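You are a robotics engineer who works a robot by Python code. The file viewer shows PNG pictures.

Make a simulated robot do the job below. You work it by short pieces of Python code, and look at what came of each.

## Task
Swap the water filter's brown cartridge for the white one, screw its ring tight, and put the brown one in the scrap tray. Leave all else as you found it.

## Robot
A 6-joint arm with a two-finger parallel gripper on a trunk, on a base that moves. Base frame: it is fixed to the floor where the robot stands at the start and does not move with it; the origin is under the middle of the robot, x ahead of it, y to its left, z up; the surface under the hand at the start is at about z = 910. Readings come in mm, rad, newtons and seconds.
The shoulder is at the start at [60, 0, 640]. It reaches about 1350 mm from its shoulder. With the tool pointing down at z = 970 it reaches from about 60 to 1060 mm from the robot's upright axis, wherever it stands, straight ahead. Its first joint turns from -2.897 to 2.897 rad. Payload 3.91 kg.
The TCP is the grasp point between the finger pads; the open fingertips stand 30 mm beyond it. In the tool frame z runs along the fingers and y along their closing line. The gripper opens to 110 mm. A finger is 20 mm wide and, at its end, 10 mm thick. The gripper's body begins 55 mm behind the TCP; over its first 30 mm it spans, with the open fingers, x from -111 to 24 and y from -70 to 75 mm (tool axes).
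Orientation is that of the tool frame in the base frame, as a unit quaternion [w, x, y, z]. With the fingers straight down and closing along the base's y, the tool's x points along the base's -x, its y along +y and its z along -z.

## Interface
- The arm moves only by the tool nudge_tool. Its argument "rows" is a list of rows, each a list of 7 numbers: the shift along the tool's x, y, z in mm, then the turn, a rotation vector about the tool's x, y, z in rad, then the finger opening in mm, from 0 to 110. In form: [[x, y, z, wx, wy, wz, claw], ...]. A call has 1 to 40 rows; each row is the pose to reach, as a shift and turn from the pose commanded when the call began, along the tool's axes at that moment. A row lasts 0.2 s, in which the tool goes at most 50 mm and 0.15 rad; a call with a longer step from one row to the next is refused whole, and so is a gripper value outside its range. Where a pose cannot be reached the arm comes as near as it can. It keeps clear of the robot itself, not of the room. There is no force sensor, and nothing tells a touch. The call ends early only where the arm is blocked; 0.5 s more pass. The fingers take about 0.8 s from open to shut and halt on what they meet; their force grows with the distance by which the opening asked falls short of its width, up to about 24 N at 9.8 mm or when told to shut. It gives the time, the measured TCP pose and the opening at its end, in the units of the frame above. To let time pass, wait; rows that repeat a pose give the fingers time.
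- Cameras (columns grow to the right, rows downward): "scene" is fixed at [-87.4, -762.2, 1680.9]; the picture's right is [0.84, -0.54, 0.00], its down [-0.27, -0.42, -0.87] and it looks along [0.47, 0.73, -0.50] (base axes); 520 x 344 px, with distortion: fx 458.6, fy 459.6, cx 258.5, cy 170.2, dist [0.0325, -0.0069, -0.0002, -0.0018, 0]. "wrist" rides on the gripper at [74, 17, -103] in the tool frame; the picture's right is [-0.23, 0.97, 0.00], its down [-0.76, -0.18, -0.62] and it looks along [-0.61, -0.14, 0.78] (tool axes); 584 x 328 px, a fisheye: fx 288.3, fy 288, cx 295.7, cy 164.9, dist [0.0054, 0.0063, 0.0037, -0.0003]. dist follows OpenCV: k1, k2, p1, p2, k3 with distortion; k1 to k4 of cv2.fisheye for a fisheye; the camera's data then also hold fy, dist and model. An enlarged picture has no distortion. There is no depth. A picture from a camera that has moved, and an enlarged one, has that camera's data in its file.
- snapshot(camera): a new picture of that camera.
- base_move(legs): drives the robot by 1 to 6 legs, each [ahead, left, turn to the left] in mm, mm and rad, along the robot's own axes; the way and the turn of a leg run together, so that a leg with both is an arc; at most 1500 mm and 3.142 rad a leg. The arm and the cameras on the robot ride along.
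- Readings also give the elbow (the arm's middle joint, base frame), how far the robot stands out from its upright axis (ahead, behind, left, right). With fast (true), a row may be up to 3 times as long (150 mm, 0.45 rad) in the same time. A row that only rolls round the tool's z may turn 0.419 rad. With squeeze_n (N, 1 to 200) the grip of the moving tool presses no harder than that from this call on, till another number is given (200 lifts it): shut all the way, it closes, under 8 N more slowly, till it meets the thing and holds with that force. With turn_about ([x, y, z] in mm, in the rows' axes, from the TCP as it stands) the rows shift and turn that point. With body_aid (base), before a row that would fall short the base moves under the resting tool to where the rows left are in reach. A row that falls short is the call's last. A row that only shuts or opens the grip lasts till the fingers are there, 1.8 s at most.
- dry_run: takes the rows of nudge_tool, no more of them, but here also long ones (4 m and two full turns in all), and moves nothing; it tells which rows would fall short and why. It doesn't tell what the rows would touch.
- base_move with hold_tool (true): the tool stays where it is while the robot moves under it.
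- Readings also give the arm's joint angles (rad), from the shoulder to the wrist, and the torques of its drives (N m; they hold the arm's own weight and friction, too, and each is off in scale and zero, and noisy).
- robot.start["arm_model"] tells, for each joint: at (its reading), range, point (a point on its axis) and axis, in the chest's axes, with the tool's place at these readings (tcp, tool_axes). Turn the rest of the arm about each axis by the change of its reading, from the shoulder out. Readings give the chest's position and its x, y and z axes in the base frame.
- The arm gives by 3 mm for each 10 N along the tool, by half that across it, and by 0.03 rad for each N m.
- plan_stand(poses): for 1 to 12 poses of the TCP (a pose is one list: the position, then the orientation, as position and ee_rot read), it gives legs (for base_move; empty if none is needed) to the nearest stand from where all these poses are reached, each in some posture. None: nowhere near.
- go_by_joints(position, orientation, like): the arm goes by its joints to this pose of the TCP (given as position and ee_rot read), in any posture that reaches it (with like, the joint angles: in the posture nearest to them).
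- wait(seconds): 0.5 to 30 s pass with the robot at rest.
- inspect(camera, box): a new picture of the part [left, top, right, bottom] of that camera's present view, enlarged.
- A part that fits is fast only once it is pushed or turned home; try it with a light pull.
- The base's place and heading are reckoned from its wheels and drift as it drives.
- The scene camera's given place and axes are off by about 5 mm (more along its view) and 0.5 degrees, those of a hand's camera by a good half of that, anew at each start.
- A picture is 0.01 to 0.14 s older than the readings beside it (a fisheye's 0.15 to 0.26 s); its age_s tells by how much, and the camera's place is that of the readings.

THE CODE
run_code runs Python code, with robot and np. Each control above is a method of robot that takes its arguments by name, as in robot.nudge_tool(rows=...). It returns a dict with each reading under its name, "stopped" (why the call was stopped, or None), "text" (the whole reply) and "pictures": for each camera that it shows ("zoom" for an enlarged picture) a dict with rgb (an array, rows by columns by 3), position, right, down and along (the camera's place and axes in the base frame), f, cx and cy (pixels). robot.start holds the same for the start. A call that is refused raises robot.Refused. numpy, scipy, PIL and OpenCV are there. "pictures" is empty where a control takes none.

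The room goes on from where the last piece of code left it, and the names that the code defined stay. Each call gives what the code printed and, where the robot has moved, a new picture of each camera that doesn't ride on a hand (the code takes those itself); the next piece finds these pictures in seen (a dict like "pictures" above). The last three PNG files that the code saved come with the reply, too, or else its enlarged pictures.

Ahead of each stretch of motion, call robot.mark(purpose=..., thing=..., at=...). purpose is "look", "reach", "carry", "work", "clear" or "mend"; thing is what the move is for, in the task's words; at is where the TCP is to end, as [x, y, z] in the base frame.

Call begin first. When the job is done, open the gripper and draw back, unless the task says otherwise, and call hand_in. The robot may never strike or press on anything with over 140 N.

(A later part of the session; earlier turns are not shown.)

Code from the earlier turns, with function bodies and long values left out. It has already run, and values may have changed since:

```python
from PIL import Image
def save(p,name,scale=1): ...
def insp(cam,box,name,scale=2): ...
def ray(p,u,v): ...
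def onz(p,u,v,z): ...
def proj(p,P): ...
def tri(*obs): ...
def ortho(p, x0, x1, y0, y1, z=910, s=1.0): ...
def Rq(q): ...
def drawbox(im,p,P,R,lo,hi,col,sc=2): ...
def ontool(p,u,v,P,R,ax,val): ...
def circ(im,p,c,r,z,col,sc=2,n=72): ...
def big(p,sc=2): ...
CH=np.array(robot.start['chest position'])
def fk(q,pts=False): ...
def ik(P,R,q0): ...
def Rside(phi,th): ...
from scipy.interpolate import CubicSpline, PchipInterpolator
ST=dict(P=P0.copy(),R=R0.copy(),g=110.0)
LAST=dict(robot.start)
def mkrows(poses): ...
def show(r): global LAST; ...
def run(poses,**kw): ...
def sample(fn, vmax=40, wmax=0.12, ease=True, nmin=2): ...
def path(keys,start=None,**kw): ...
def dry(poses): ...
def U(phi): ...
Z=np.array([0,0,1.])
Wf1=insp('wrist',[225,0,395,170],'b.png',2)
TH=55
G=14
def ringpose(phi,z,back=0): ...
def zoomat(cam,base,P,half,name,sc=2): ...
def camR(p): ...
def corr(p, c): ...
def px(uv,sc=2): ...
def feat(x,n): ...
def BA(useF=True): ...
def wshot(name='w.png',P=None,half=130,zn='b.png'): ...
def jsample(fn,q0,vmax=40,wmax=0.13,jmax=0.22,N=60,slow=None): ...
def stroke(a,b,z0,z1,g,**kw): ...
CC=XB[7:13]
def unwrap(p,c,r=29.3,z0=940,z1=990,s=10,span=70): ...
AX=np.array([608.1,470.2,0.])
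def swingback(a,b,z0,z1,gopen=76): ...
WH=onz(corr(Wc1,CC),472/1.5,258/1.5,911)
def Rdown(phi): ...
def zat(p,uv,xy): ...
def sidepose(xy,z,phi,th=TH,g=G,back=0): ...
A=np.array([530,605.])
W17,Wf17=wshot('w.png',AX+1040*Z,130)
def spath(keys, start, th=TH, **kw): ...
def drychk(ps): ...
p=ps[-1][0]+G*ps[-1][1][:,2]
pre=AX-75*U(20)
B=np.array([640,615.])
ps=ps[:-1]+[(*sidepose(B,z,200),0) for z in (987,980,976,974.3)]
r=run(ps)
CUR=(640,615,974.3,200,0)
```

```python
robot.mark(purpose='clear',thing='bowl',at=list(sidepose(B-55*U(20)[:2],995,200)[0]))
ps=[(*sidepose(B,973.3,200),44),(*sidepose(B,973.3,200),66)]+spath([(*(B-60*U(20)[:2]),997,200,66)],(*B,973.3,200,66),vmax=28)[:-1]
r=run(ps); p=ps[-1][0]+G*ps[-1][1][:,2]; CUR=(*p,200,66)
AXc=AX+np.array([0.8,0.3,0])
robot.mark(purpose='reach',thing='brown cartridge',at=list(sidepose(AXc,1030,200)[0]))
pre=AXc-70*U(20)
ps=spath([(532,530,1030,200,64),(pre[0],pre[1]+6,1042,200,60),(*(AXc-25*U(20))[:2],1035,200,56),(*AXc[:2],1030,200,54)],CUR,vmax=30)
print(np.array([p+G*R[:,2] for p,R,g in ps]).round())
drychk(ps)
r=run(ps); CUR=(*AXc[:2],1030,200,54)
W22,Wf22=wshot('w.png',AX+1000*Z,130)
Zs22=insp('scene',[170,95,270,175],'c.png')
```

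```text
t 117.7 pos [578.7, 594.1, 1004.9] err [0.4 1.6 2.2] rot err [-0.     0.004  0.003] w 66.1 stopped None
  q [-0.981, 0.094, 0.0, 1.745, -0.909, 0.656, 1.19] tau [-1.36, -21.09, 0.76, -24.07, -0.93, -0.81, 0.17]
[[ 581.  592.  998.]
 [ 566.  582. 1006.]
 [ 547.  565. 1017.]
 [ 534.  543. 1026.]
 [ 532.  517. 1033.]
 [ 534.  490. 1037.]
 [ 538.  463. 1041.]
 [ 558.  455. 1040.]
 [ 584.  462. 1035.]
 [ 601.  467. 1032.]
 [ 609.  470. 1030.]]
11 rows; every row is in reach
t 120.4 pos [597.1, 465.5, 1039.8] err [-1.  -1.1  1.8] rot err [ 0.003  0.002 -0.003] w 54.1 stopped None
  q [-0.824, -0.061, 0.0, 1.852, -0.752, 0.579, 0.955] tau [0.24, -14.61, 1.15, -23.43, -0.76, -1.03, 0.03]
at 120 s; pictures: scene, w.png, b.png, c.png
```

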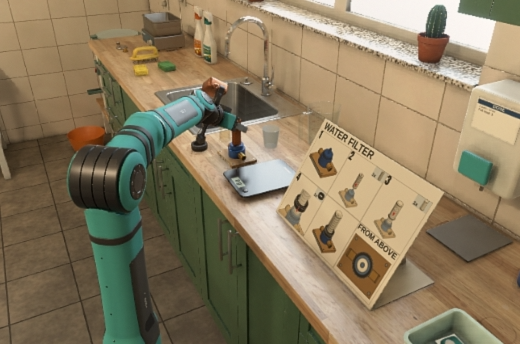

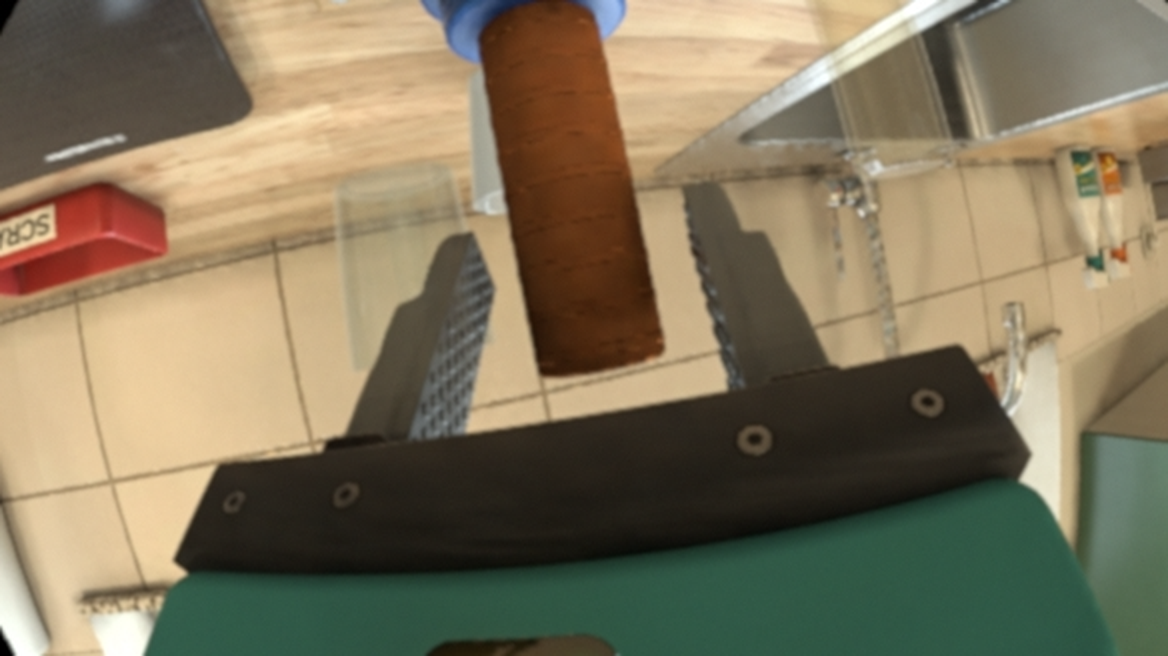

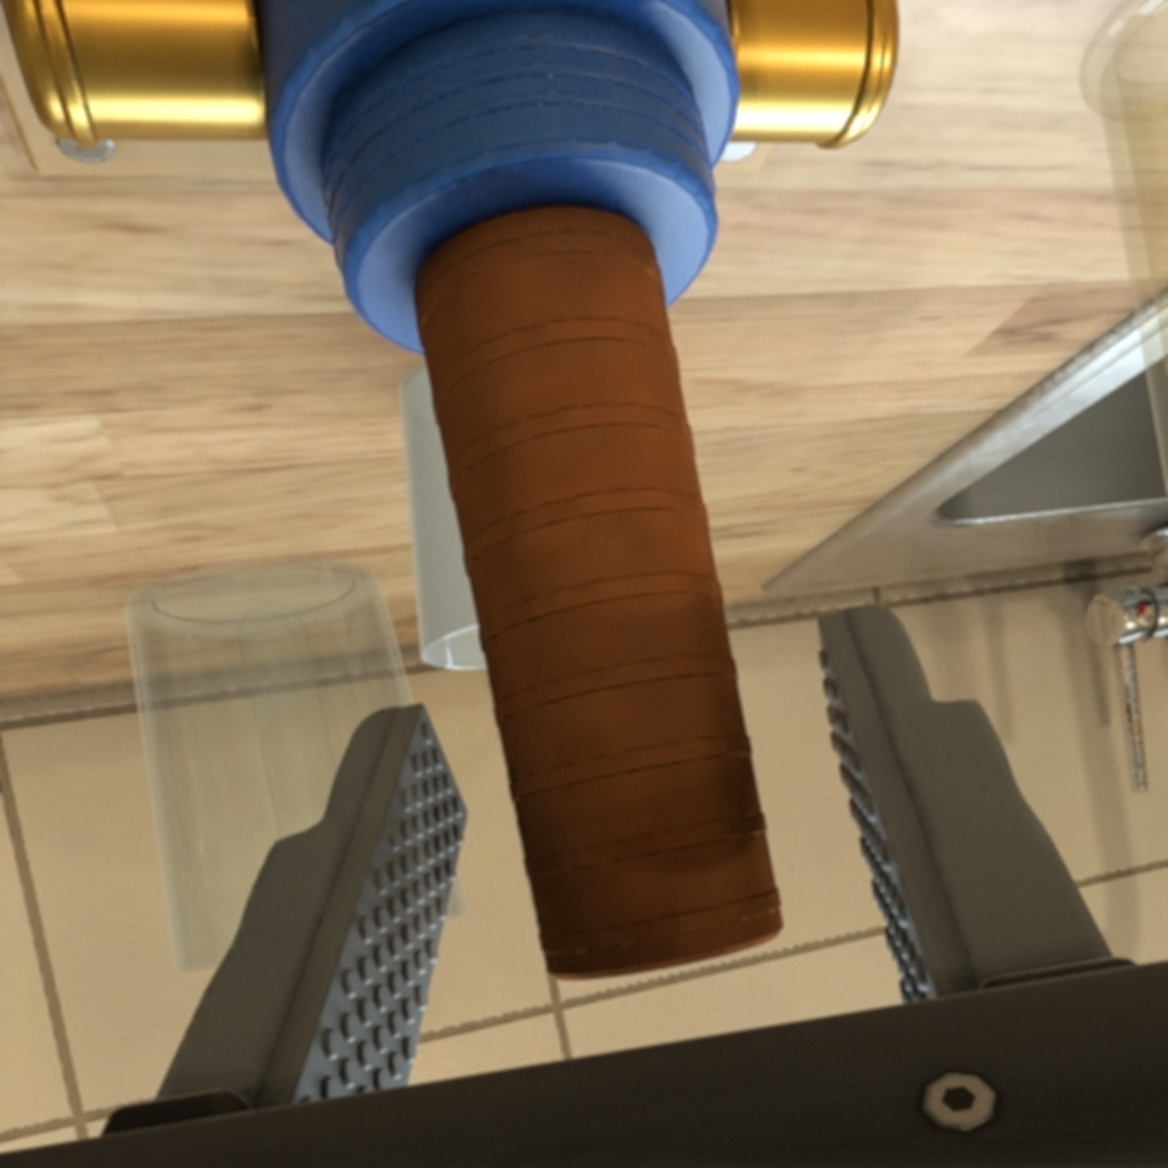

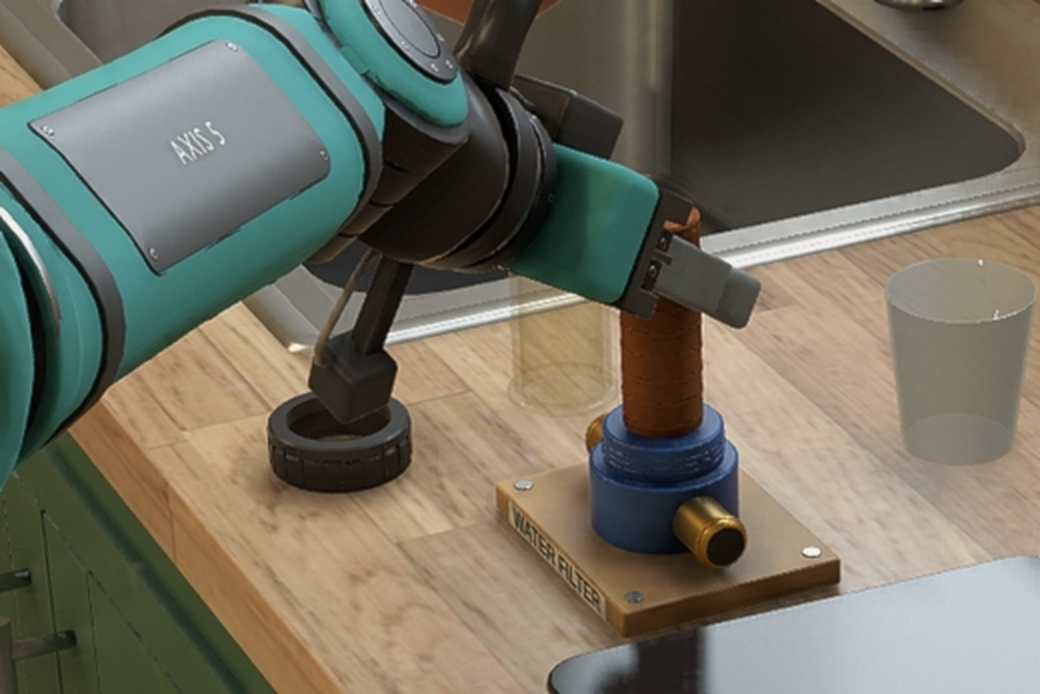

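```python
r=run([(ST['P'],ST['R'],0)]); assert 26<r['gripper_width']<34
W23,Wf23=wshot(None,AX+1000*Z,130)
robot.mark(purpose='work',thing='brown cartridge',at=list(sidepose(AXc,1075,200)[0]))
ps=[(*sidepose(AXc,z,200),0) for z in (1033,1039,1048,1059,1069,1075)]
r=run(ps); CUR=(*AXc[:2],1075,200,0)
W24,Wf24=wshot('w.png',AX+1000*Z,130)
Zs24=insp('scene',[200,105,280,170],'c.png')
```

```text
t 121.4 pos [596.9, 465.8, 1040.0] err [-1.2 -0.8  2. ] rot err [ 0.     0.002 -0.002] w 31.0 stopped None
  q [-0.824, -0.059, 0.0, 1.85, -0.754, 0.583, 0.953] tau [-1.33, -14.15, 1.14, -22.73, -0.74, -0.89, 0.18]
t 123.1 pos [598.6, 465.5, 1084.9] err [ 0.5 -1.1  1.9] rot err [-0.002  0.004 -0.003] w 31.0 stopped None
  q [-0.824, -0.066, 0.0, 1.775, -0.675, 0.644, 0.86] tau [-1.21, -14.15, 0.78, -23.53, -0.78, -1.13, 0.26]
at 123 s; pictures: scene, w.png, b.png, c.png
```

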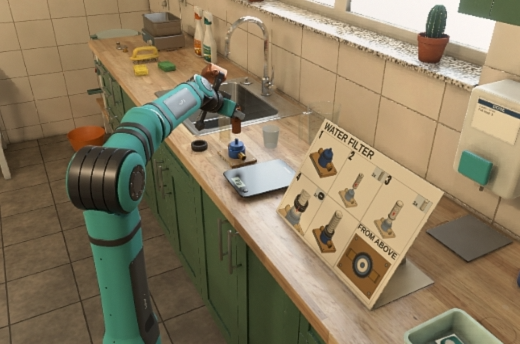

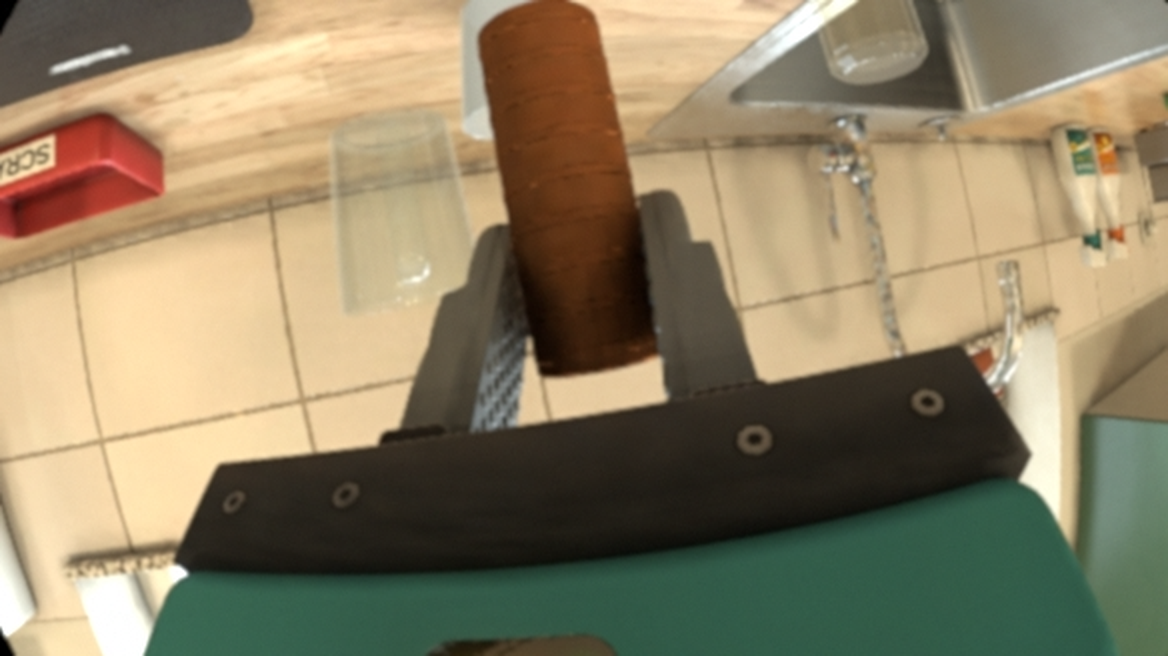

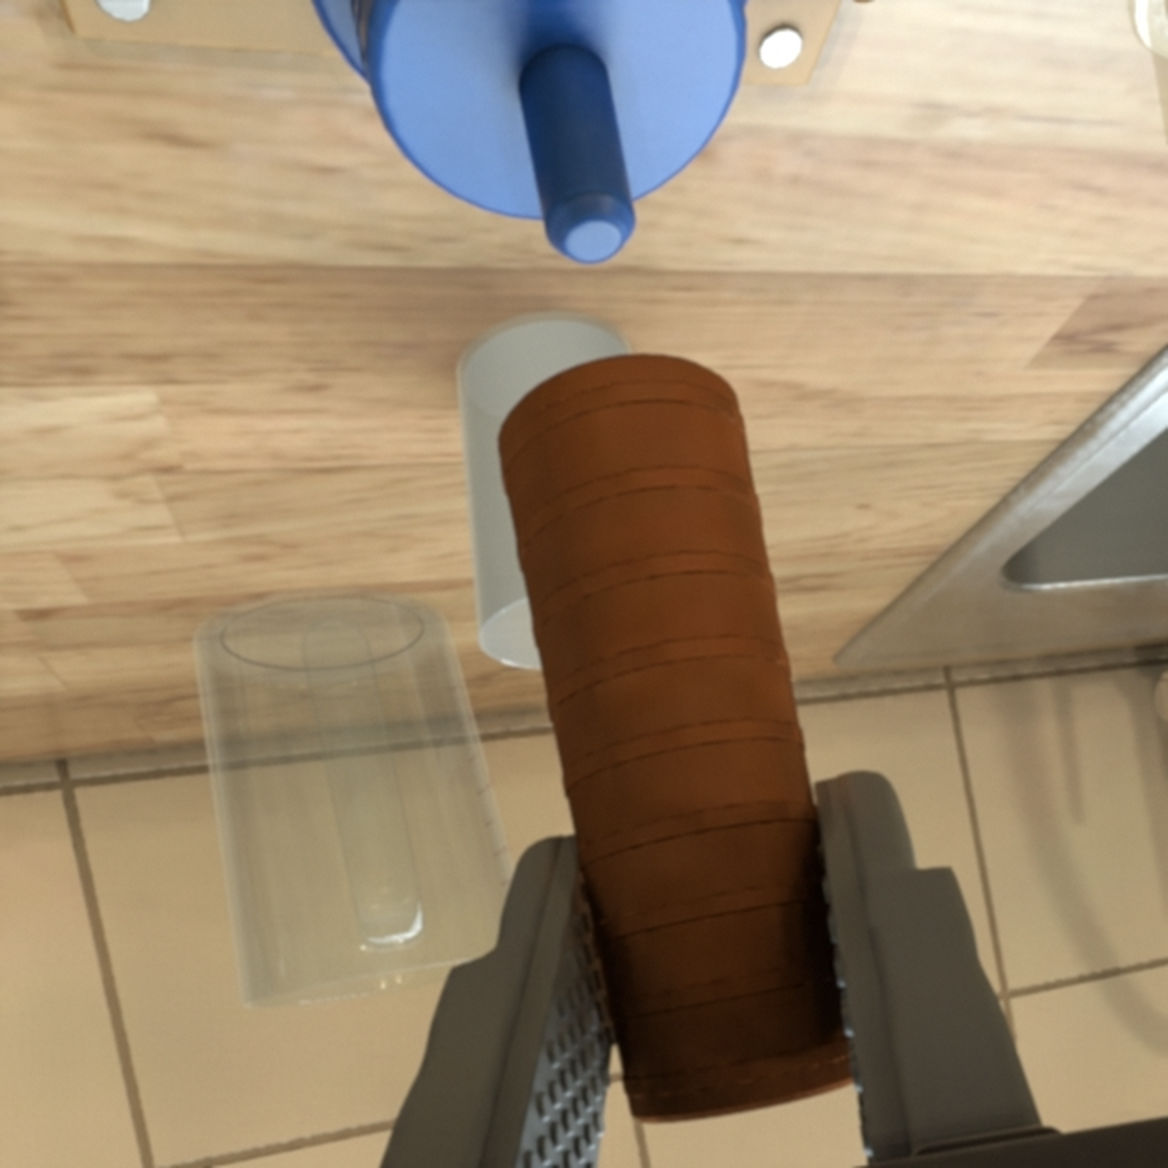

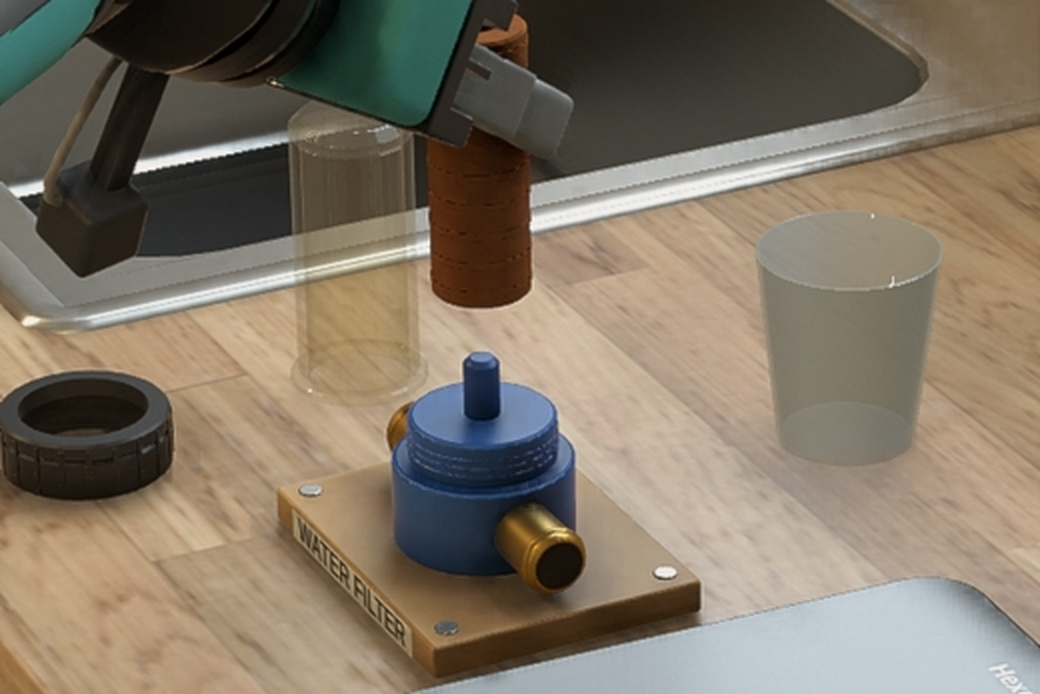

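```python
print('jug bottom',onz(corr(Wf24,CC),*px((322,632)),914),onz(corr(Wf22,CC),*px((255,593)),914))
JUG=onz(corr(Wf24,CC),*px((322,632)),914)
print('jug top',zat(corr(Wf24,CC),px((380,985)),JUG))
print('glass top',zat(corr(Wf1,CC),px((830,1000)),(765,488)))
q=corr(W24,CC)
print('tray',[onz(q,*px(uv),z).round() for uv,z in(((108,114),911),((160,152),911))], zat(q,px((115,155)),onz(q,*px((108,114)),911)))
def cyl(c,r,z0,z1,st=8):
    t=np.linspace(0,2*np.pi,max(8,int(2*np.pi*r/st)),endpoint=False); out=[]
    for z in np.linspace(z0,z1,max(2,int((z1-z0)/st))): out.append(np.stack([c[0]+r*np.cos(t),c[1]+r*np.sin(t),np.full(len(t),z)],1))
    for rr in np.arange(0,r,st): out.append(np.stack([c[0]+rr*np.cos(t),c[1]+rr*np.sin(t),np.full(len(t),z1)],1))
    return np.vstack(out)
def quad(a,b,c,d,st=10):
    a,b,c,d=map(lambda v:np.array(v,float),(a,b,c,d))
    n=int(max(np.linalg.norm(b-a),np.linalg.norm(c-d))/st)+2; m=int(max(np.linalg.norm(d-a),np.linalg.norm(c-b))/st)+2
    u,v=np.meshgrid(np.linspace(0,1,n),np.linspace(0,1,m)); u=u.ravel()[:,None]; v=v.ravel()[:,None]
    return (a*(1-u)+b*u)*(1-v)+(d*(1-u)+c*u)*v
OB=dict(board=quad((540,124,912),(508,-290,912),(652,-309,1180),(690,112,1180)),
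 strut=quad((535,40,912),(712,26,912),(645,31,1100),(640,31,1100)),
 jug=np.vstack([cyl(JUG,60,911,1075),quad((JUG[0]-110,JUG[1]+40,930),(JUG[0]-110,JUG[1]-20,930),(JUG[0]-110,JUG[1]-20,1060),(JUG[0]-110,JUG[1]+40,1060))]),
 glass=cyl((765,488),34,911,990),scale=quad((500,195,932),(510,380,932),(730,365,932),(715,185,932)),
 tray=np.vstack([quad((755,88,911),(755,234,911),(755,234,950),(755,88,950)),quad((860,82,911),(860,232,911),(860,232,950),(860,82,950)),quad((755,88,911),(860,82,911),(860,82,950),(755,88,950)),quad((755,234,911),(860,232,911),(860,232,950),(755,234,950))]),
 head=np.vstack([cyl(AX,30,911,967),cyl(AX,6,967,987)]),bowl=cyl(B,24,911,1012),ring=cyl(A,30,911,931),
 wall=quad((1040,-400,911),(1120,700,911),(1120,700,1250),(1040,-400,1250),20),white=cyl(WH,16,911,1001))
HB=[((-23,-72,-100),(23,76,-55)),((-44,-25,-108),(-20,25,-58)),((-113,-40,-165),(-52,40,-82)),((62,3,-122),(92,33,-92)),((25,5,-140),(80,28,-105))]
def segd(P,a,b):
    t=np.clip((P-a)@(b-a)/((b-a)@(b-a)),0,1); return np.linalg.norm(P-a-t[:,None]*(b-a),axis=1)
def clear(ps,q,skip=(),verbose=True):
    best={}; Q=[]
    for i,(P,R,g) in enumerate(ps):
        q=ik(P,R,q); Q.append(q); o=fk(q,True)[2]
        fing=[((-10,max(g,30)/2,-55),(10,max(g,30)/2+18,30)),((-10,-max(g,30)/2-18,-55),(10,-max(g,30)/2,30))]
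        for n,pts in OB.items():
            if n in skip: continue
            L=(pts-P)@R; ds={}
            for j,(lo,hi) in enumerate(HB+fing): ds['hand%d'%j]=np.linalg.norm(np.maximum(np.maximum(np.array(lo)-L,L-np.array(hi)),0),axis=1).min()
            ds['wrist']=segd(pts,P-125*R[:,2],o[5]).min()-45; ds['wjoint']=np.linalg.norm(pts-o[5],axis=1).min()-68
            ds['fore']=segd(pts,o[4],o[5]).min()-52; ds['elb']=segd(pts,o[3],o[4]).min()-80
            k=min(ds,key=ds.get)
            if n not in best or ds[k]<best[n][0]: best[n]=(round(float(ds[k])),k,i)
    Q=np.array(Q)
    if verbose: print({k:v for k,v in best.items() if v[0]<70},'| q min',Q.min(0).round(2),'max',Q.max(0).round(2))
    return best,Q
Cb=np.array([790,305.])
ps=spath([(690,385,1070,200,0),(785,310,1020,200,0),(790,305,992,200,0)],CUR,vmax=34)
ps=ps[:-1]+[(*sidepose(Cb,z,200),0) for z in (987,980,975.5,973.5)]
clear(ps,LAST['joint angles']); drychk(ps)
Image.fromarray(np.hstack([ortho(p,-600,700,-100,1300,z=0,s=0.45) for p in (corr(W17,CC),seen['scene'])])).save('a.png')
```

```text
jug bottom [915.913 401.565 914.   ] [918.374 401.037 914.   ]
jug top [ 915.388  396.284 1056.383]
glass top [765.094 489.824 979.031]
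tray [array([777., 236., 911.]), array([858., 230., 911.])] [779.198 239.702 938.646]
{'board': (61, 'wjoint', 12), 'jug': (37, 'hand5', 8), 'scale': (27, 'hand3', 13), 'tray': (42, 'hand6', 13)} | q min [-0.8  -0.06  0.    1.76 -0.66  0.29  0.18] max [-0.41  0.05  0.    1.84 -0.16  0.63  0.84]
14 rows; every row is in reach
at 123 s; pictures: scene, a.png
```

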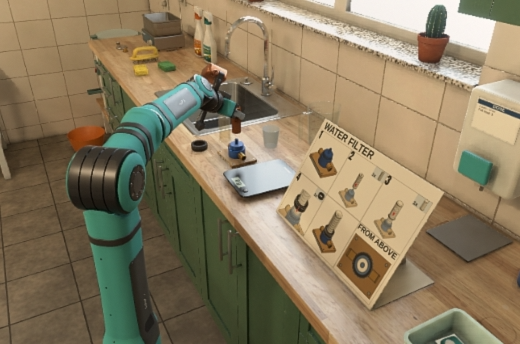

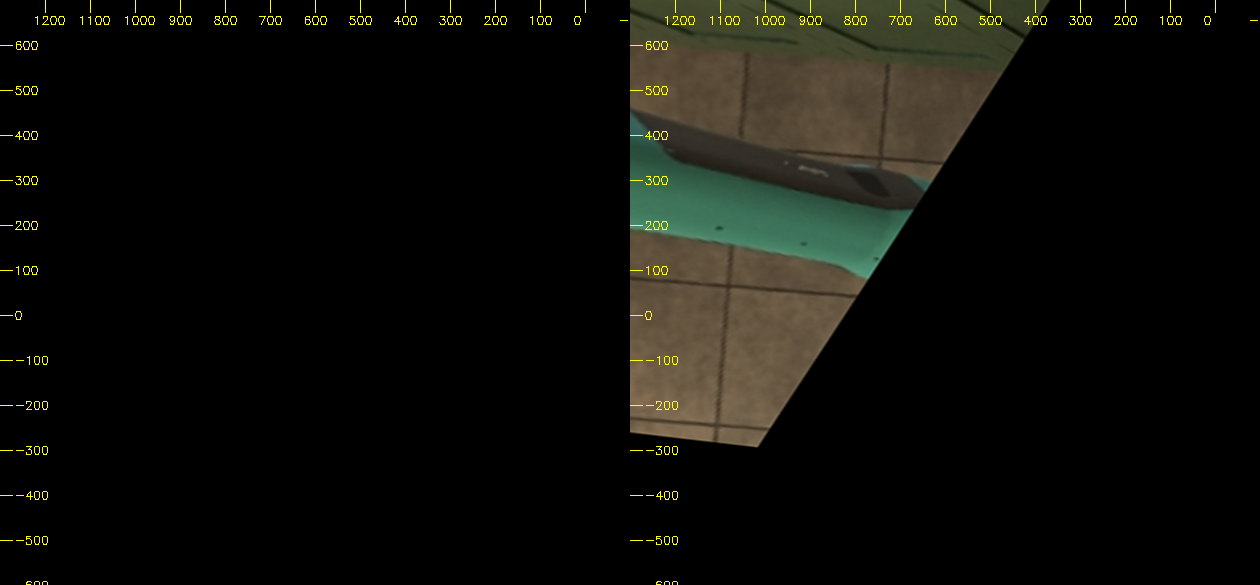

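```python
Cb=np.array([782,297.])
ps=spath([(685,380,1070,200,0),(777,302,1020,200,0),(*Cb,992,200,0)],CUR,vmax=34)
ps=ps[:-1]+[(*sidepose(Cb,z,200),0) for z in (987,980,976,974.0)]
clear(ps,LAST['joint angles']); drychk(ps)
robot.mark(purpose='carry',thing='brown cartridge',at=list(ps[-1][0]))
r=run(ps); CUR=(*Cb,974.0,200,0)
W25,Wf25=wshot('w.png',np.array([*Cb,945]),130)
```

```text
{'board': (55, 'wjoint', 13), 'jug': (48, 'hand5', 8), 'scale': (27, 'hand3', 13), 'tray': (35, 'hand6', 13)} | q min [-0.8  -0.07  0.    1.78 -0.66  0.29  0.17] max [-0.4   0.04  0.    1.86 -0.14  0.63  0.84]
14 rows; every row is in reach
t 126.1 pos [770.3, 293.3, 984.1] err [-0.9  0.2  2.1] rot err [ 0.001  0.    -0.002] w 31.0 stopped None
  q [-0.403, 0.028, 0.0, 1.861, -0.157, 0.295, 0.183] tau [-0.07, -14.91, 1.15, -19.82, -0.33, -0.7, 0.13]
at 126 s; pictures: scene, w.png, b.png
```

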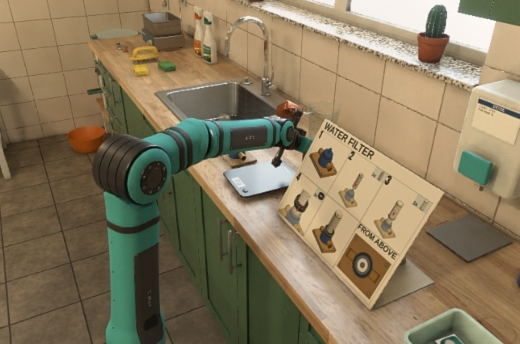

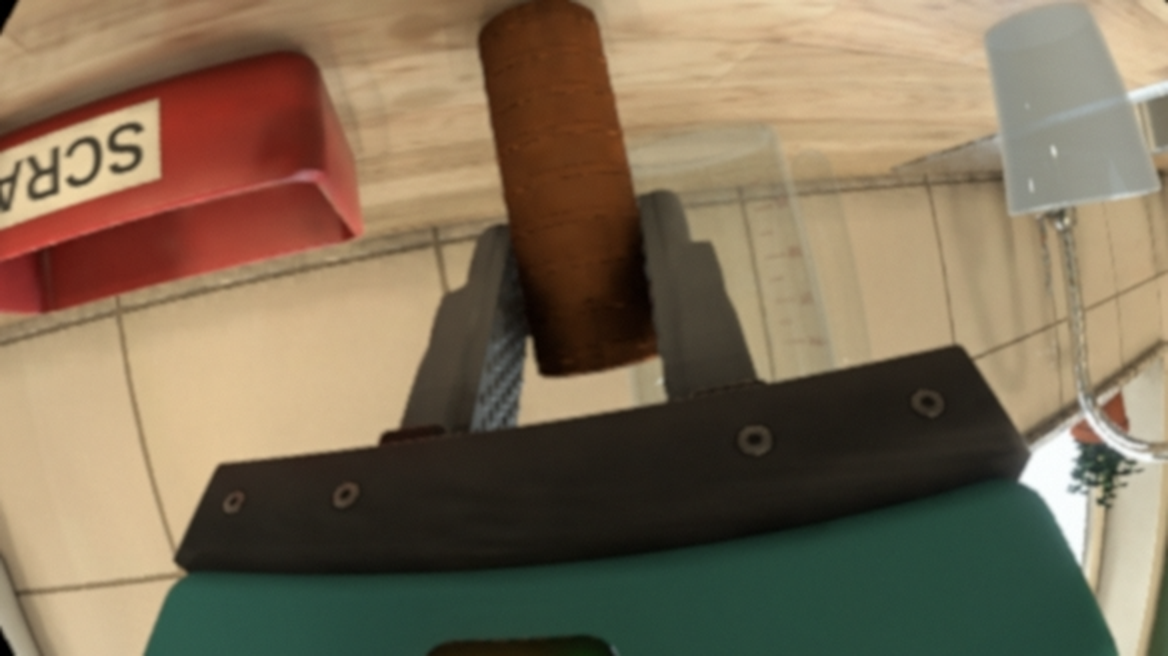

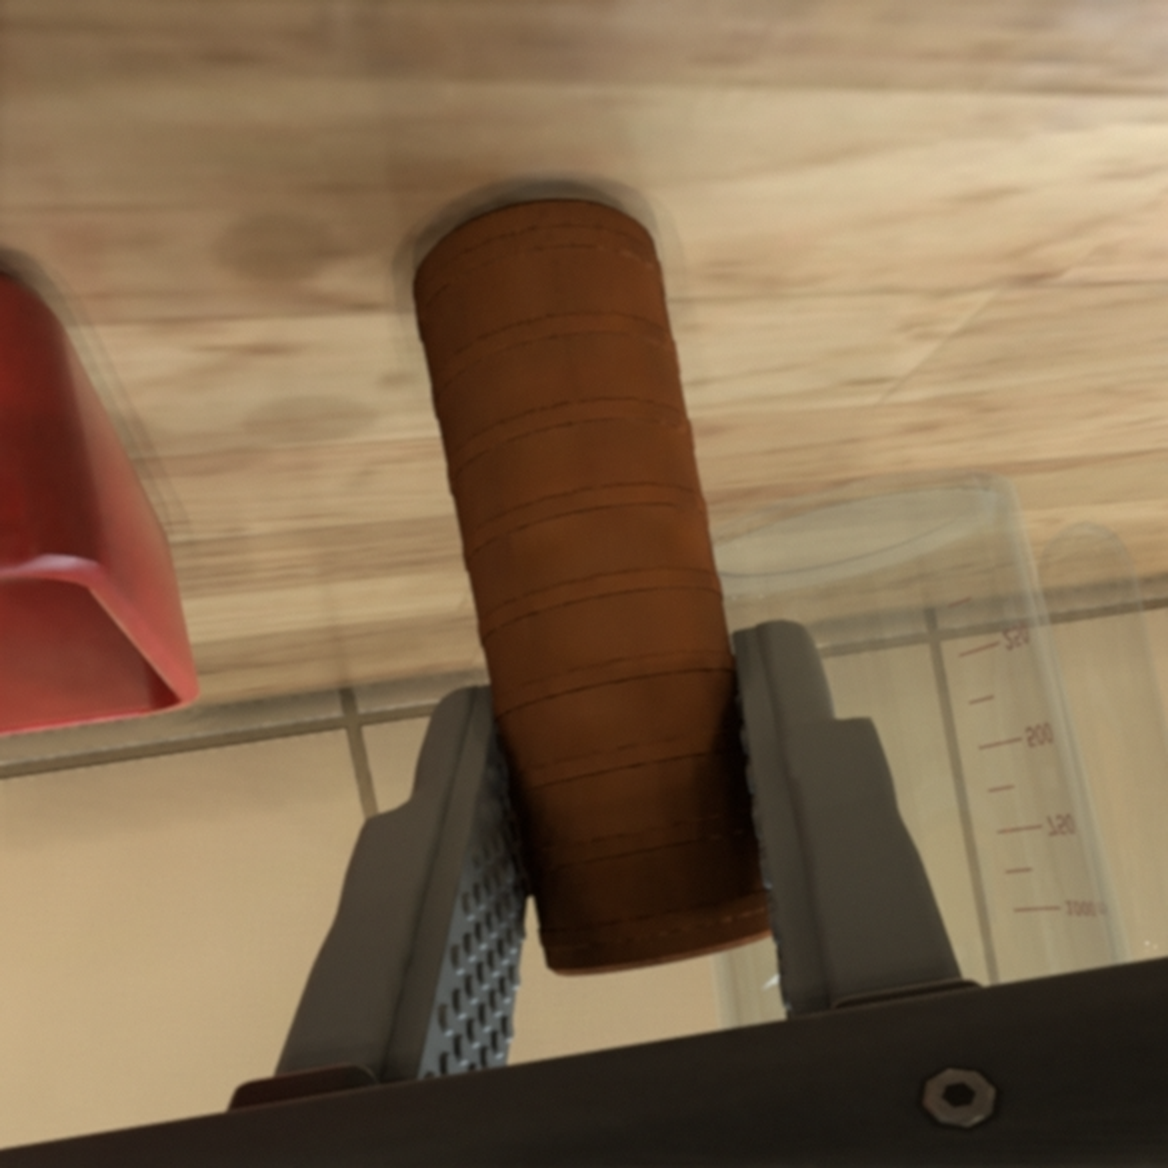

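```python
OB['brown']=cyl(Cb,16,911,1001)
CH0=CH.copy()
for bx,by in[(0,450),(0,550),(0,650),(50,550),(50,650)]:
    CH=CH0+np.array([bx,by,0])
    for phi in(90,75,60):
        ps=[(*sidepose(WH,975,phi),56),(*sidepose(WH,1030,phi),31)]
        b,Q=clear(ps,[0.5,0.5,0,1.2,-1,1.3,1.8],skip=('white',),verbose=False)
        print(bx,by,phi,{k:v for k,v in b.items() if v[0]<70},Q[0].round(2))
    for phi in (90,270,290):
        print('   ring',phi,ik(*ringpose(phi,975),[0,0,0,1.9,-1 if phi<180 else 1,1.5,1.8 if phi<180 else -1.8]).round(2))
CH=CH0.copy()
```

```text
0 450 90 {'board': (3, 'fore', 1), 'strut': (38, 'hand0', 0), 'tray': (10, 'hand3', 0)} [ 0.42  0.37  0.    1.42 -0.99  1.11  1.52]
0 450 75 {'board': (14, 'fore', 1), 'strut': (56, 'hand0', 0), 'tray': (11, 'hand3', 0)} [ 0.4   0.45  0.    1.3  -0.98  1.35  1.64]
0 450 60 {'board': (16, 'fore', 1), 'tray': (20, 'hand3', 0)} [ 0.4   0.54  0.    1.16 -0.95  1.6   1.75]
   ring 90 [-0.35  0.01  0.    1.89 -0.88  1.65  2.04]
   ring 270 [ 0.28 -0.02  0.    1.91  0.91  1.6  -2.  ]
   ring 290 [ 0.24  0.08  0.    1.81  0.78  1.83 -2.18]
0 550 90 {'board': (13, 'fore', 1), 'strut': (38, 'hand0', 0), 'tray': (10, 'hand3', 0)} [ 0.52  0.45  0.    1.3  -0.97  1.04  1.41]
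0 550 75 {'board': (29, 'fore', 1), 'strut': (56, 'hand0', 0), 'tray': (11, 'hand3', 0)} [ 0.5   0.53  0.    1.17 -0.97  1.3   1.54]
0 550 60 {'board': (36, 'fore', 1), 'tray': (20, 'hand3', 0)} [ 0.5   0.63  0.    1.01 -0.96  1.55  1.64]
   ring 90 [-0.18 -0.04  0.    1.94 -0.94  1.53  1.94]
   ring 270 [ 0.44  0.04  0.    1.85  0.85  1.72 -2.09]
   ring 290 [ 0.39  0.13  0.    1.75  0.71  1.93 -2.29]
0 650 90 {'board': (22, 'fore', 1), 'strut': (38, 'hand0', 0), 'tray': (10, 'hand3', 0)} [ 0.62  0.55  0.    1.13 -0.91  1.    1.29]
0 650 75 {'board': (43, 'fore', 1), 'strut': (56, 'hand0', 0), 'tray': (11, 'hand3', 0)} [ 0.6   0.64  0.    0.98 -0.95  1.26  1.42]
0 650 60 {'board': (56, 'fore', 1), 'scale': (33, 'elb', 1), 'tray': (20, 'hand3', 0)} [ 0.59  0.76  0.    0.78 -0.96  1.54  1.51]
   ring 90 [-0.   -0.05  0.    1.95 -0.99  1.38  1.84]
   ring 270 [ 0.58  0.12  0.    1.75  0.79  1.83 -2.17]
   ring 290 [ 0.52  0.2   0.    1.66  0.63  2.02 -2.38]
50 550 90 {'board': (15, 'fore', 1), 'strut': (38, 'hand0', 0), 'tray': (10, 'hand3', 0)} [ 0.56  0.37  0.    1.42 -0.98  0.99  1.43]
50 550 75 {'board': (31, 'fore', 1), 'strut': (56, 'hand0', 0), 'tray': (11, 'hand3', 0)} [ 0.53  0.45  0.    1.3  -0.98  1.25  1.57]
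50 550 60 {'board': (38, 'fore', 1), 'tray': (20, 'hand3', 0)} [ 0.53  0.54  0.    1.16 -0.96  1.5   1.67]
   ring 90 [-0.2  -0.12  0.    2.02 -0.93  1.54  1.95]
   ring 270 [ 0.48 -0.03  0.    1.93  0.83  1.74 -2.12]
   ring 290 [ 0.42  0.05  0.    1.84  0.68  1.94 -2.32]
50 650 90 {'board': (24, 'fore', 1), 'strut': (38, 'hand0', 0), 'tray': (10, 'hand3', 0)} [ 0.65  0.48  0.    1.26 -0.93  0.94  1.31]
50 650 75 {'board': (44, 'fore', 1), 'strut': (56, 'hand0', 0), 'tray': (11, 'hand3', 0)} [ 0.63  0.56  0.    1.13 -0.96  1.2   1.45]
50 650 60 {'board': (56, 'fore', 1), 'tray': (20, 'hand3', 0)} [ 0.62  0.65  0.    0.97 -0.96  1.47  1.56]
   ring 90 [-0.   -0.14  0.    2.04 -0.99  1.39  1.84]
   ring 270 [ 0.62  0.06  0.    1.83  0.76  1.85 -2.21]
   ring 290 [ 0.56  0.13  0.    1.75  0.6   2.03 -2.43]
at 126 s; pictures: none, as the robot has not moved
```

```python
robot.mark(purpose='clear',thing='brown cartridge',at=list(sidepose((778,290),1075,200)[0]))
ps=[(*sidepose(Cb,974.5,200),56)]+spath([(780,296,1030,200,58),(778,290,1075,200,60)],(*Cb,974.5,200,56),vmax=30)
r=run(ps); CUR=(778,290,1075,200,60)
W26=robot.snapshot(camera='wrist')['pictures']['wrist']
Wf26=zoomat('wrist',W26,np.array([*Cb,975]),130,'b.png')
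robot.mark(purpose='reach',thing='white cartridge',at=list(sidepose(WH,975,65)[0]))
r=robot.base_move(legs=[[0,620,0]],hold_tool=True); print(r['text']); show(r)
W27=robot.snapshot(camera='wrist')['pictures']['wrist']; save(W27,'w.png',2)
Wf27=zoomat('wrist',W27,np.array([*Cb,975]),130,'c.png')
```

```text
t 128.2 pos [764.5, 283.3, 1084.4] err [-2.7 -2.8  1.4] rot err [-0.     0.004 -0.002] w 59.7 stopped None
  q [-0.394, -0.01, 0.0, 1.716, -0.086, 0.478, 0.103] tau [-0.27, -16.48, 1.52, -23.87, -0.22, -1.45, 0.16]
clock: 140.8
position: [764.4, 263.6, 1084.3]
ee_rot: [0.454, -0.148, 0.875, 0.078]
gripper_width: 59.7
joint angles: [0.625, 0.127, 0.0, 1.559, 0.918, 1.018, -1.3]
joint torques: [-0.58, -21.8, 0.31, -23.24, 0.84, -0.66, 0.2]
elbow: [164.1, 534.8, 1221.5]
robot x, y, heading: [4.6, 608.7, -0.013]
stands out: [807.0, 305.0, 305.0, 467.0]
chest position: [65.5, 608.0, 638.9]
chest axes: [[0.9999, -0.0117, -0.0032], [0.0117, 0.9999, 0.0014], [0.0032, -0.0014, 1.0]]
t 140.8 pos [764.4, 263.6, 1084.3] err [ -2.8 -22.5   1.3] rot err [ 0.001  0.003 -0.013] w 59.7 stopped None
  q [0.625, 0.127, 0.0, 1.559, 0.918, 1.018, -1.3] tau [-0.58, -21.8, 0.31, -23.24, 0.84, -0.66, 0.2]
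at 141 s; pictures: scene, b.png, w.png, c.png
```

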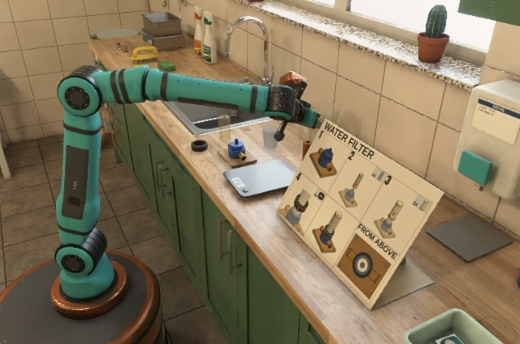

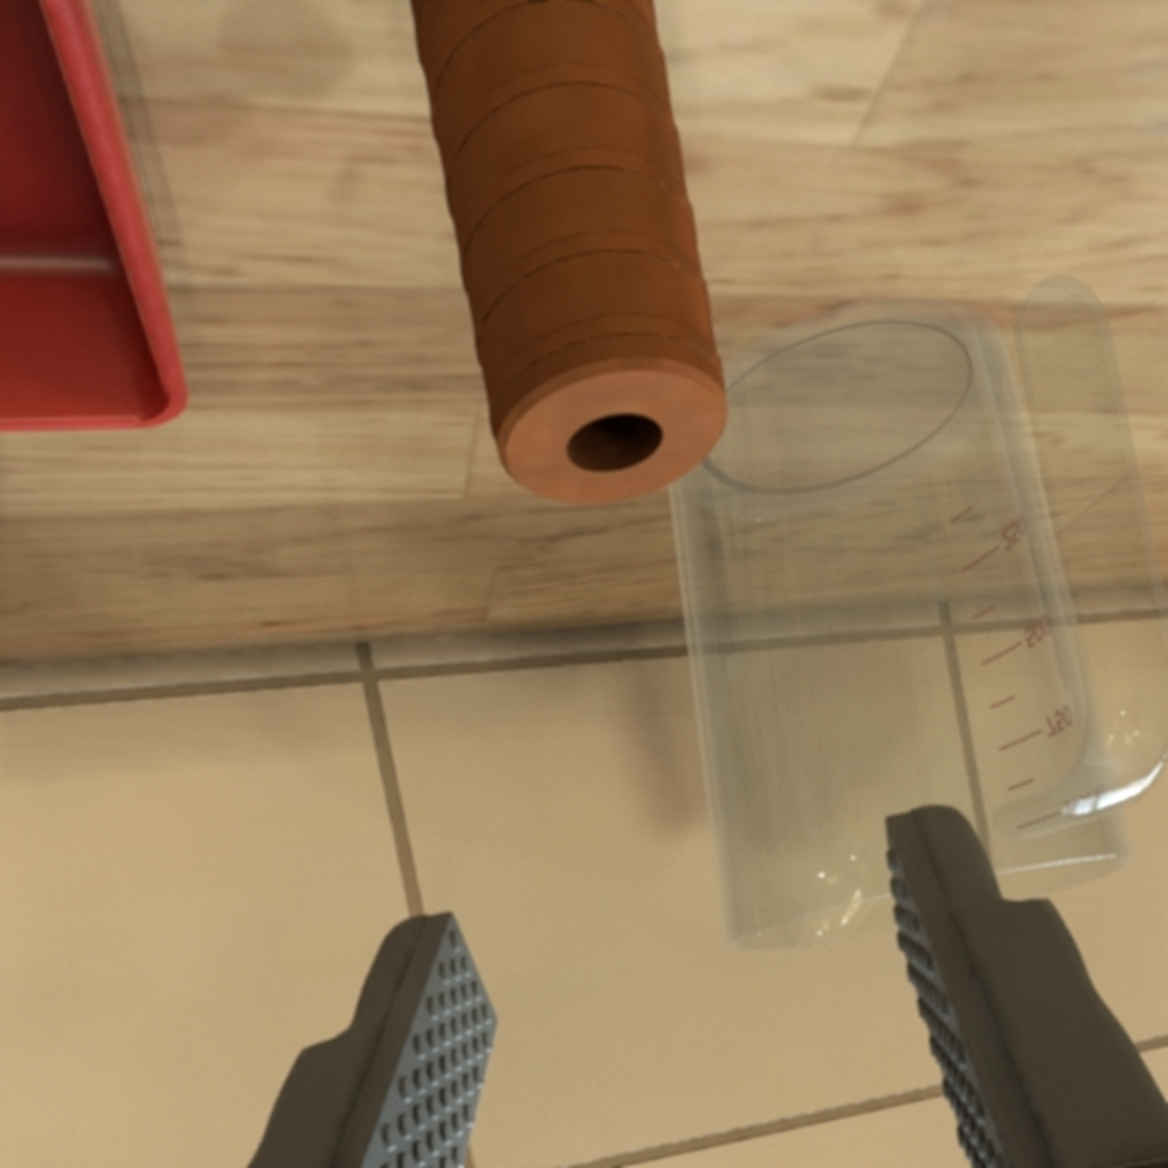

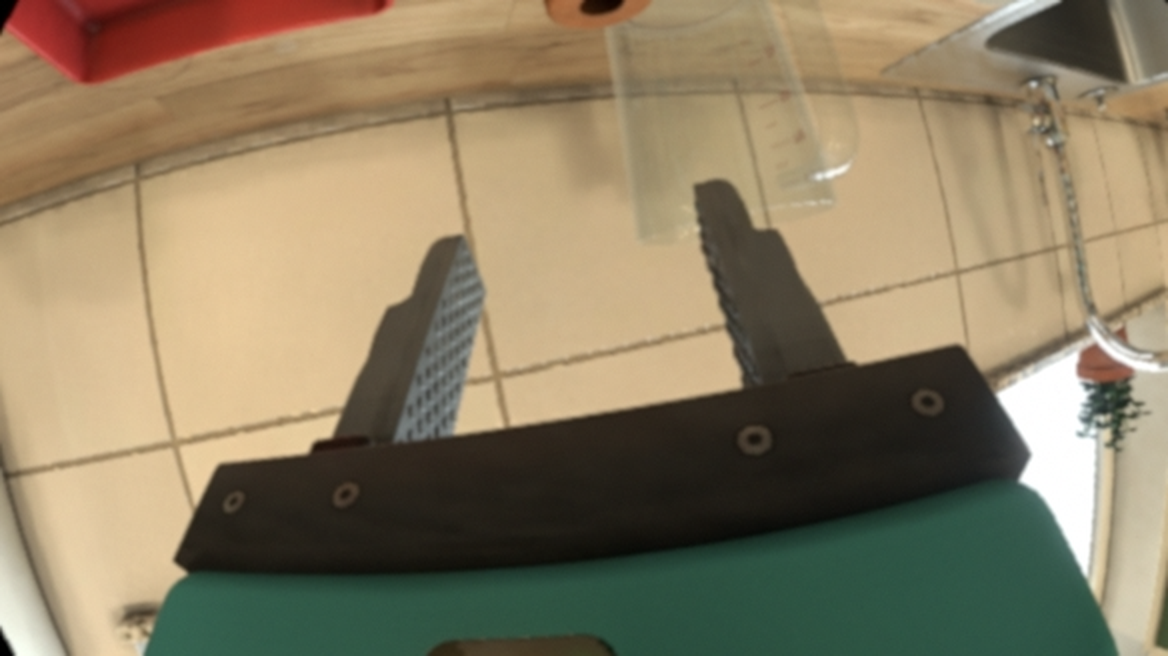

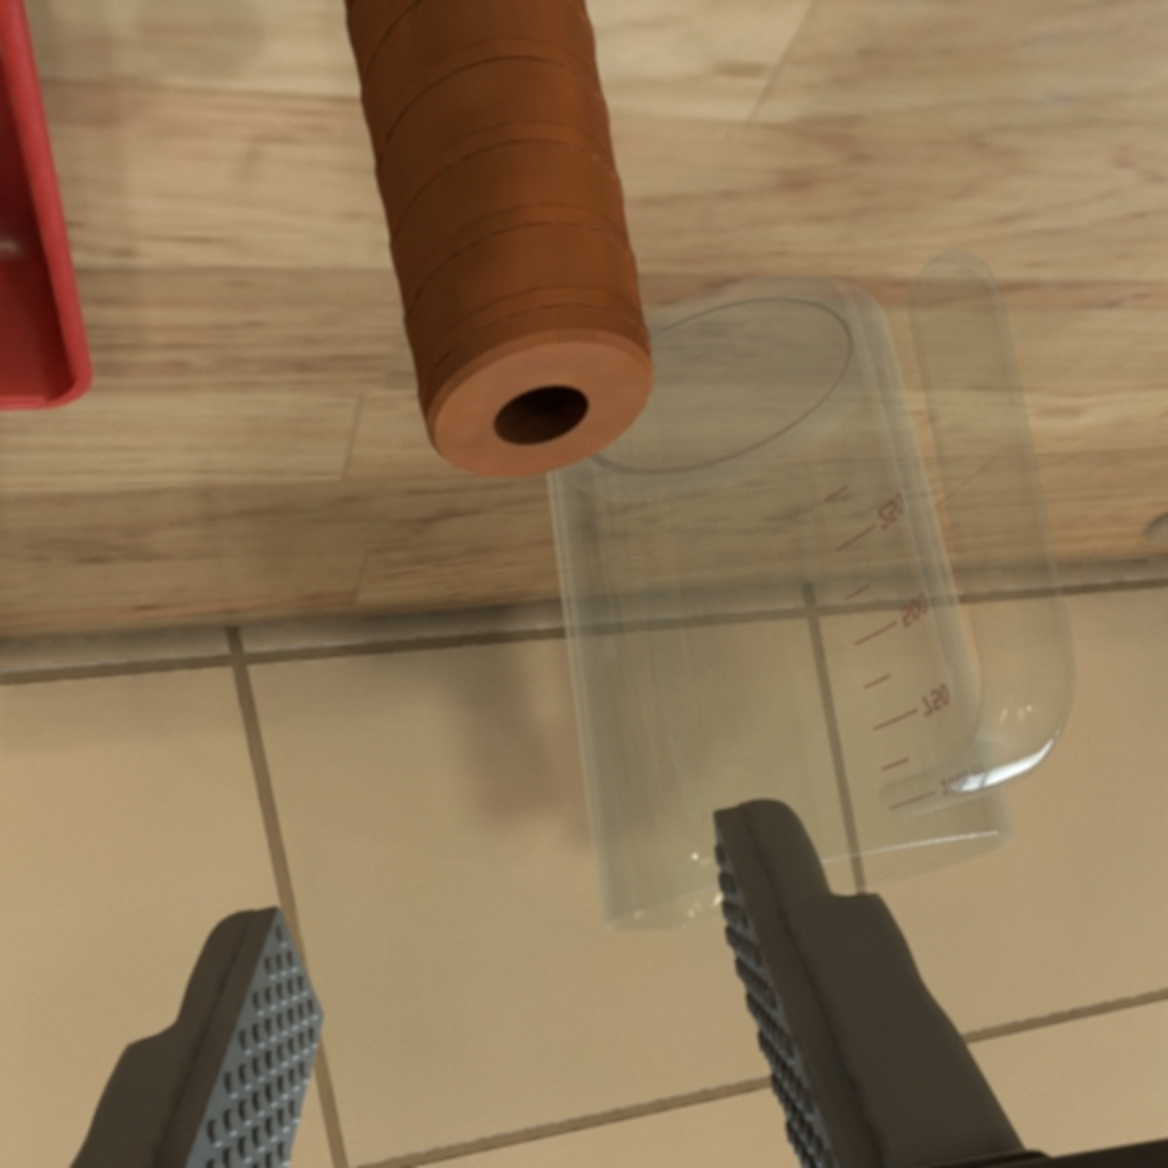

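```python
a,b=corr(Wf26,CC),corr(Wf27,CC)
print('brown',onz(a,*px((615,442)),1001.3),onz(b,*px((541,415)),1001.3))
print('jug',onz(a,*px((836,407)),914),onz(b,*px((716,386)),914))
for u,v in(((363,645),(234,629)),((943,603),(809,585)),((468,497),(347,478))):
    print('wall',onz(a,*px(u),915),onz(b,*px(v),915))
# dense match on the counter plane
oa=ortho(a,820,1060,200,420,z=911.3,s=2); ob=ortho(b,820,1060,200,420,z=911.3,s=2)
Image.fromarray(np.hstack([oa,ob])).save('a.png')
ST['P']=np.array(LAST['position'])-np.array([-1,-0.5,1.3]); ST['R']=Rq(LAST['ee_rot'])
CH=np.array(LAST['chest position']); CA=np.array(LAST['chest axes']).T
print(fk(np.array(LAST['joint angles']))[0],LAST['position'])
CA2=CA.copy(); CA=CA.T; print(fk(np.array(LAST['joint angles']))[0]); CA=CA2
```

```text
brown [ 784.834  295.524 1001.3  ] [ 779.17   288.262 1001.3  ]
jug [926.089 398.175 914.   ] [920.308 389.371 914.   ]
wall [1052.324  254.375  915.   ] [1043.802  248.218  915.   ]
wall [1070.934  502.429  915.   ] [1062.125  491.061  915.   ]
wall [956.608 293.087 915.   ] [949.669 286.142 915.   ]
[ 760.949  263.653 1086.235] [764.4, 263.6, 1084.3]
[ 765.922  281.247 1091.642]
at 141 s; pictures: a.png
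```

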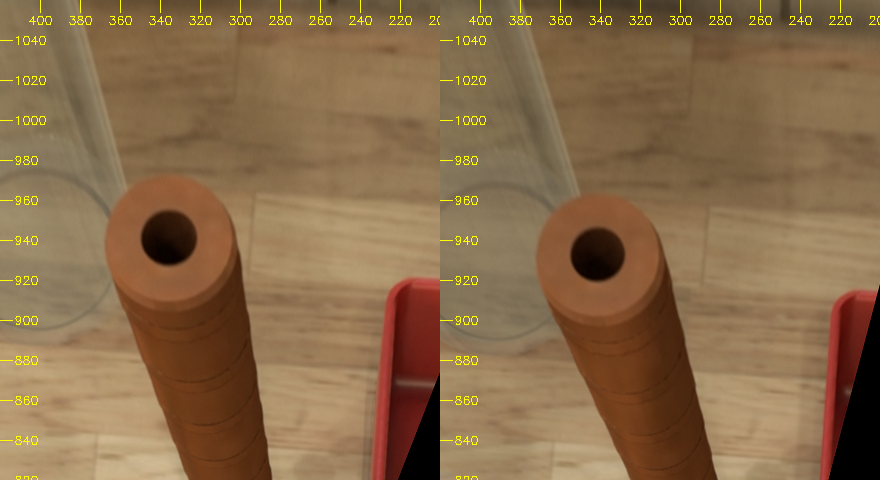

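```python
DR=np.array([-5.5,-6.5,0])
for k in OB: OB[k]=OB[k]+DR
WHn=WH+DR; AXo=AX.copy(); AX=AX+DR; An=A+DR[:2]; Bn=B+DR[:2]; Cn=np.array([779.,288.5])
def cur_from_ST():
    R=ST['R']; p=ST['P']+G*R[:,2]; z=-R[:,2]
    return (*p,np.degrees(np.arctan2(z[1],z[0]))%360,ST['g'],np.degrees(np.arccos(z[2])))
CUR=cur_from_ST(); print(CUR)
pre=WHn+70*U(65)
ps=spath([(800,210,1075,140,60),(825,100,1055,90,60),(pre[0],pre[1],1015,65,60)],CUR,vmax=38,wmax=0.135)
clear(ps,LAST['joint angles']); drychk(ps)
```

```text
(np.float64(776.2026955304888), np.float64(267.8934040124874), np.float64(1074.9432106100753), np.float64(199.34890157265735), 60.00000000000001, np.float64(54.86639893322169))
{'board': (67, 'wjoint', 0), 'jug': (56, 'hand3', 13), 'tray': (56, 'hand3', 21), 'white': (45, 'hand5', 21), 'brown': (49, 'hand3', 15)} | q min [ 0.38  0.07  0.    0.91 -0.96  0.48 -1.27] max [0.61 0.64 0.   1.63 0.9  1.54 1.53]
22 rows; every row is in reach
at 141 s; pictures: scene
```

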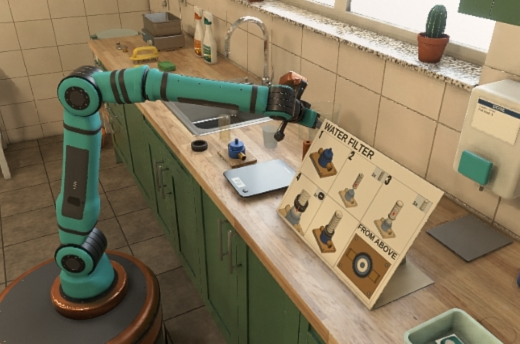

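```python
r=run(ps); CUR=(pre[0],pre[1],1015,65,60)
W28,Wf28=wshot('w.png',WHn*[1,1,0]+960*Z,110)
```

```text
t 146.6 pos [823.1, 16.2, 1026.1] err [1.5 2.8 3.1] rot err [ 0.004 -0.     0.002] w 59.7 stopped None
  q [0.476, 0.63, 0.0, 0.918, -0.955, 1.538, 1.524] tau [-0.84, -39.88, 1.23, -22.7, -1.4, -0.41, 0.18]
at 147 s; pictures: scene, w.png, b.png
```

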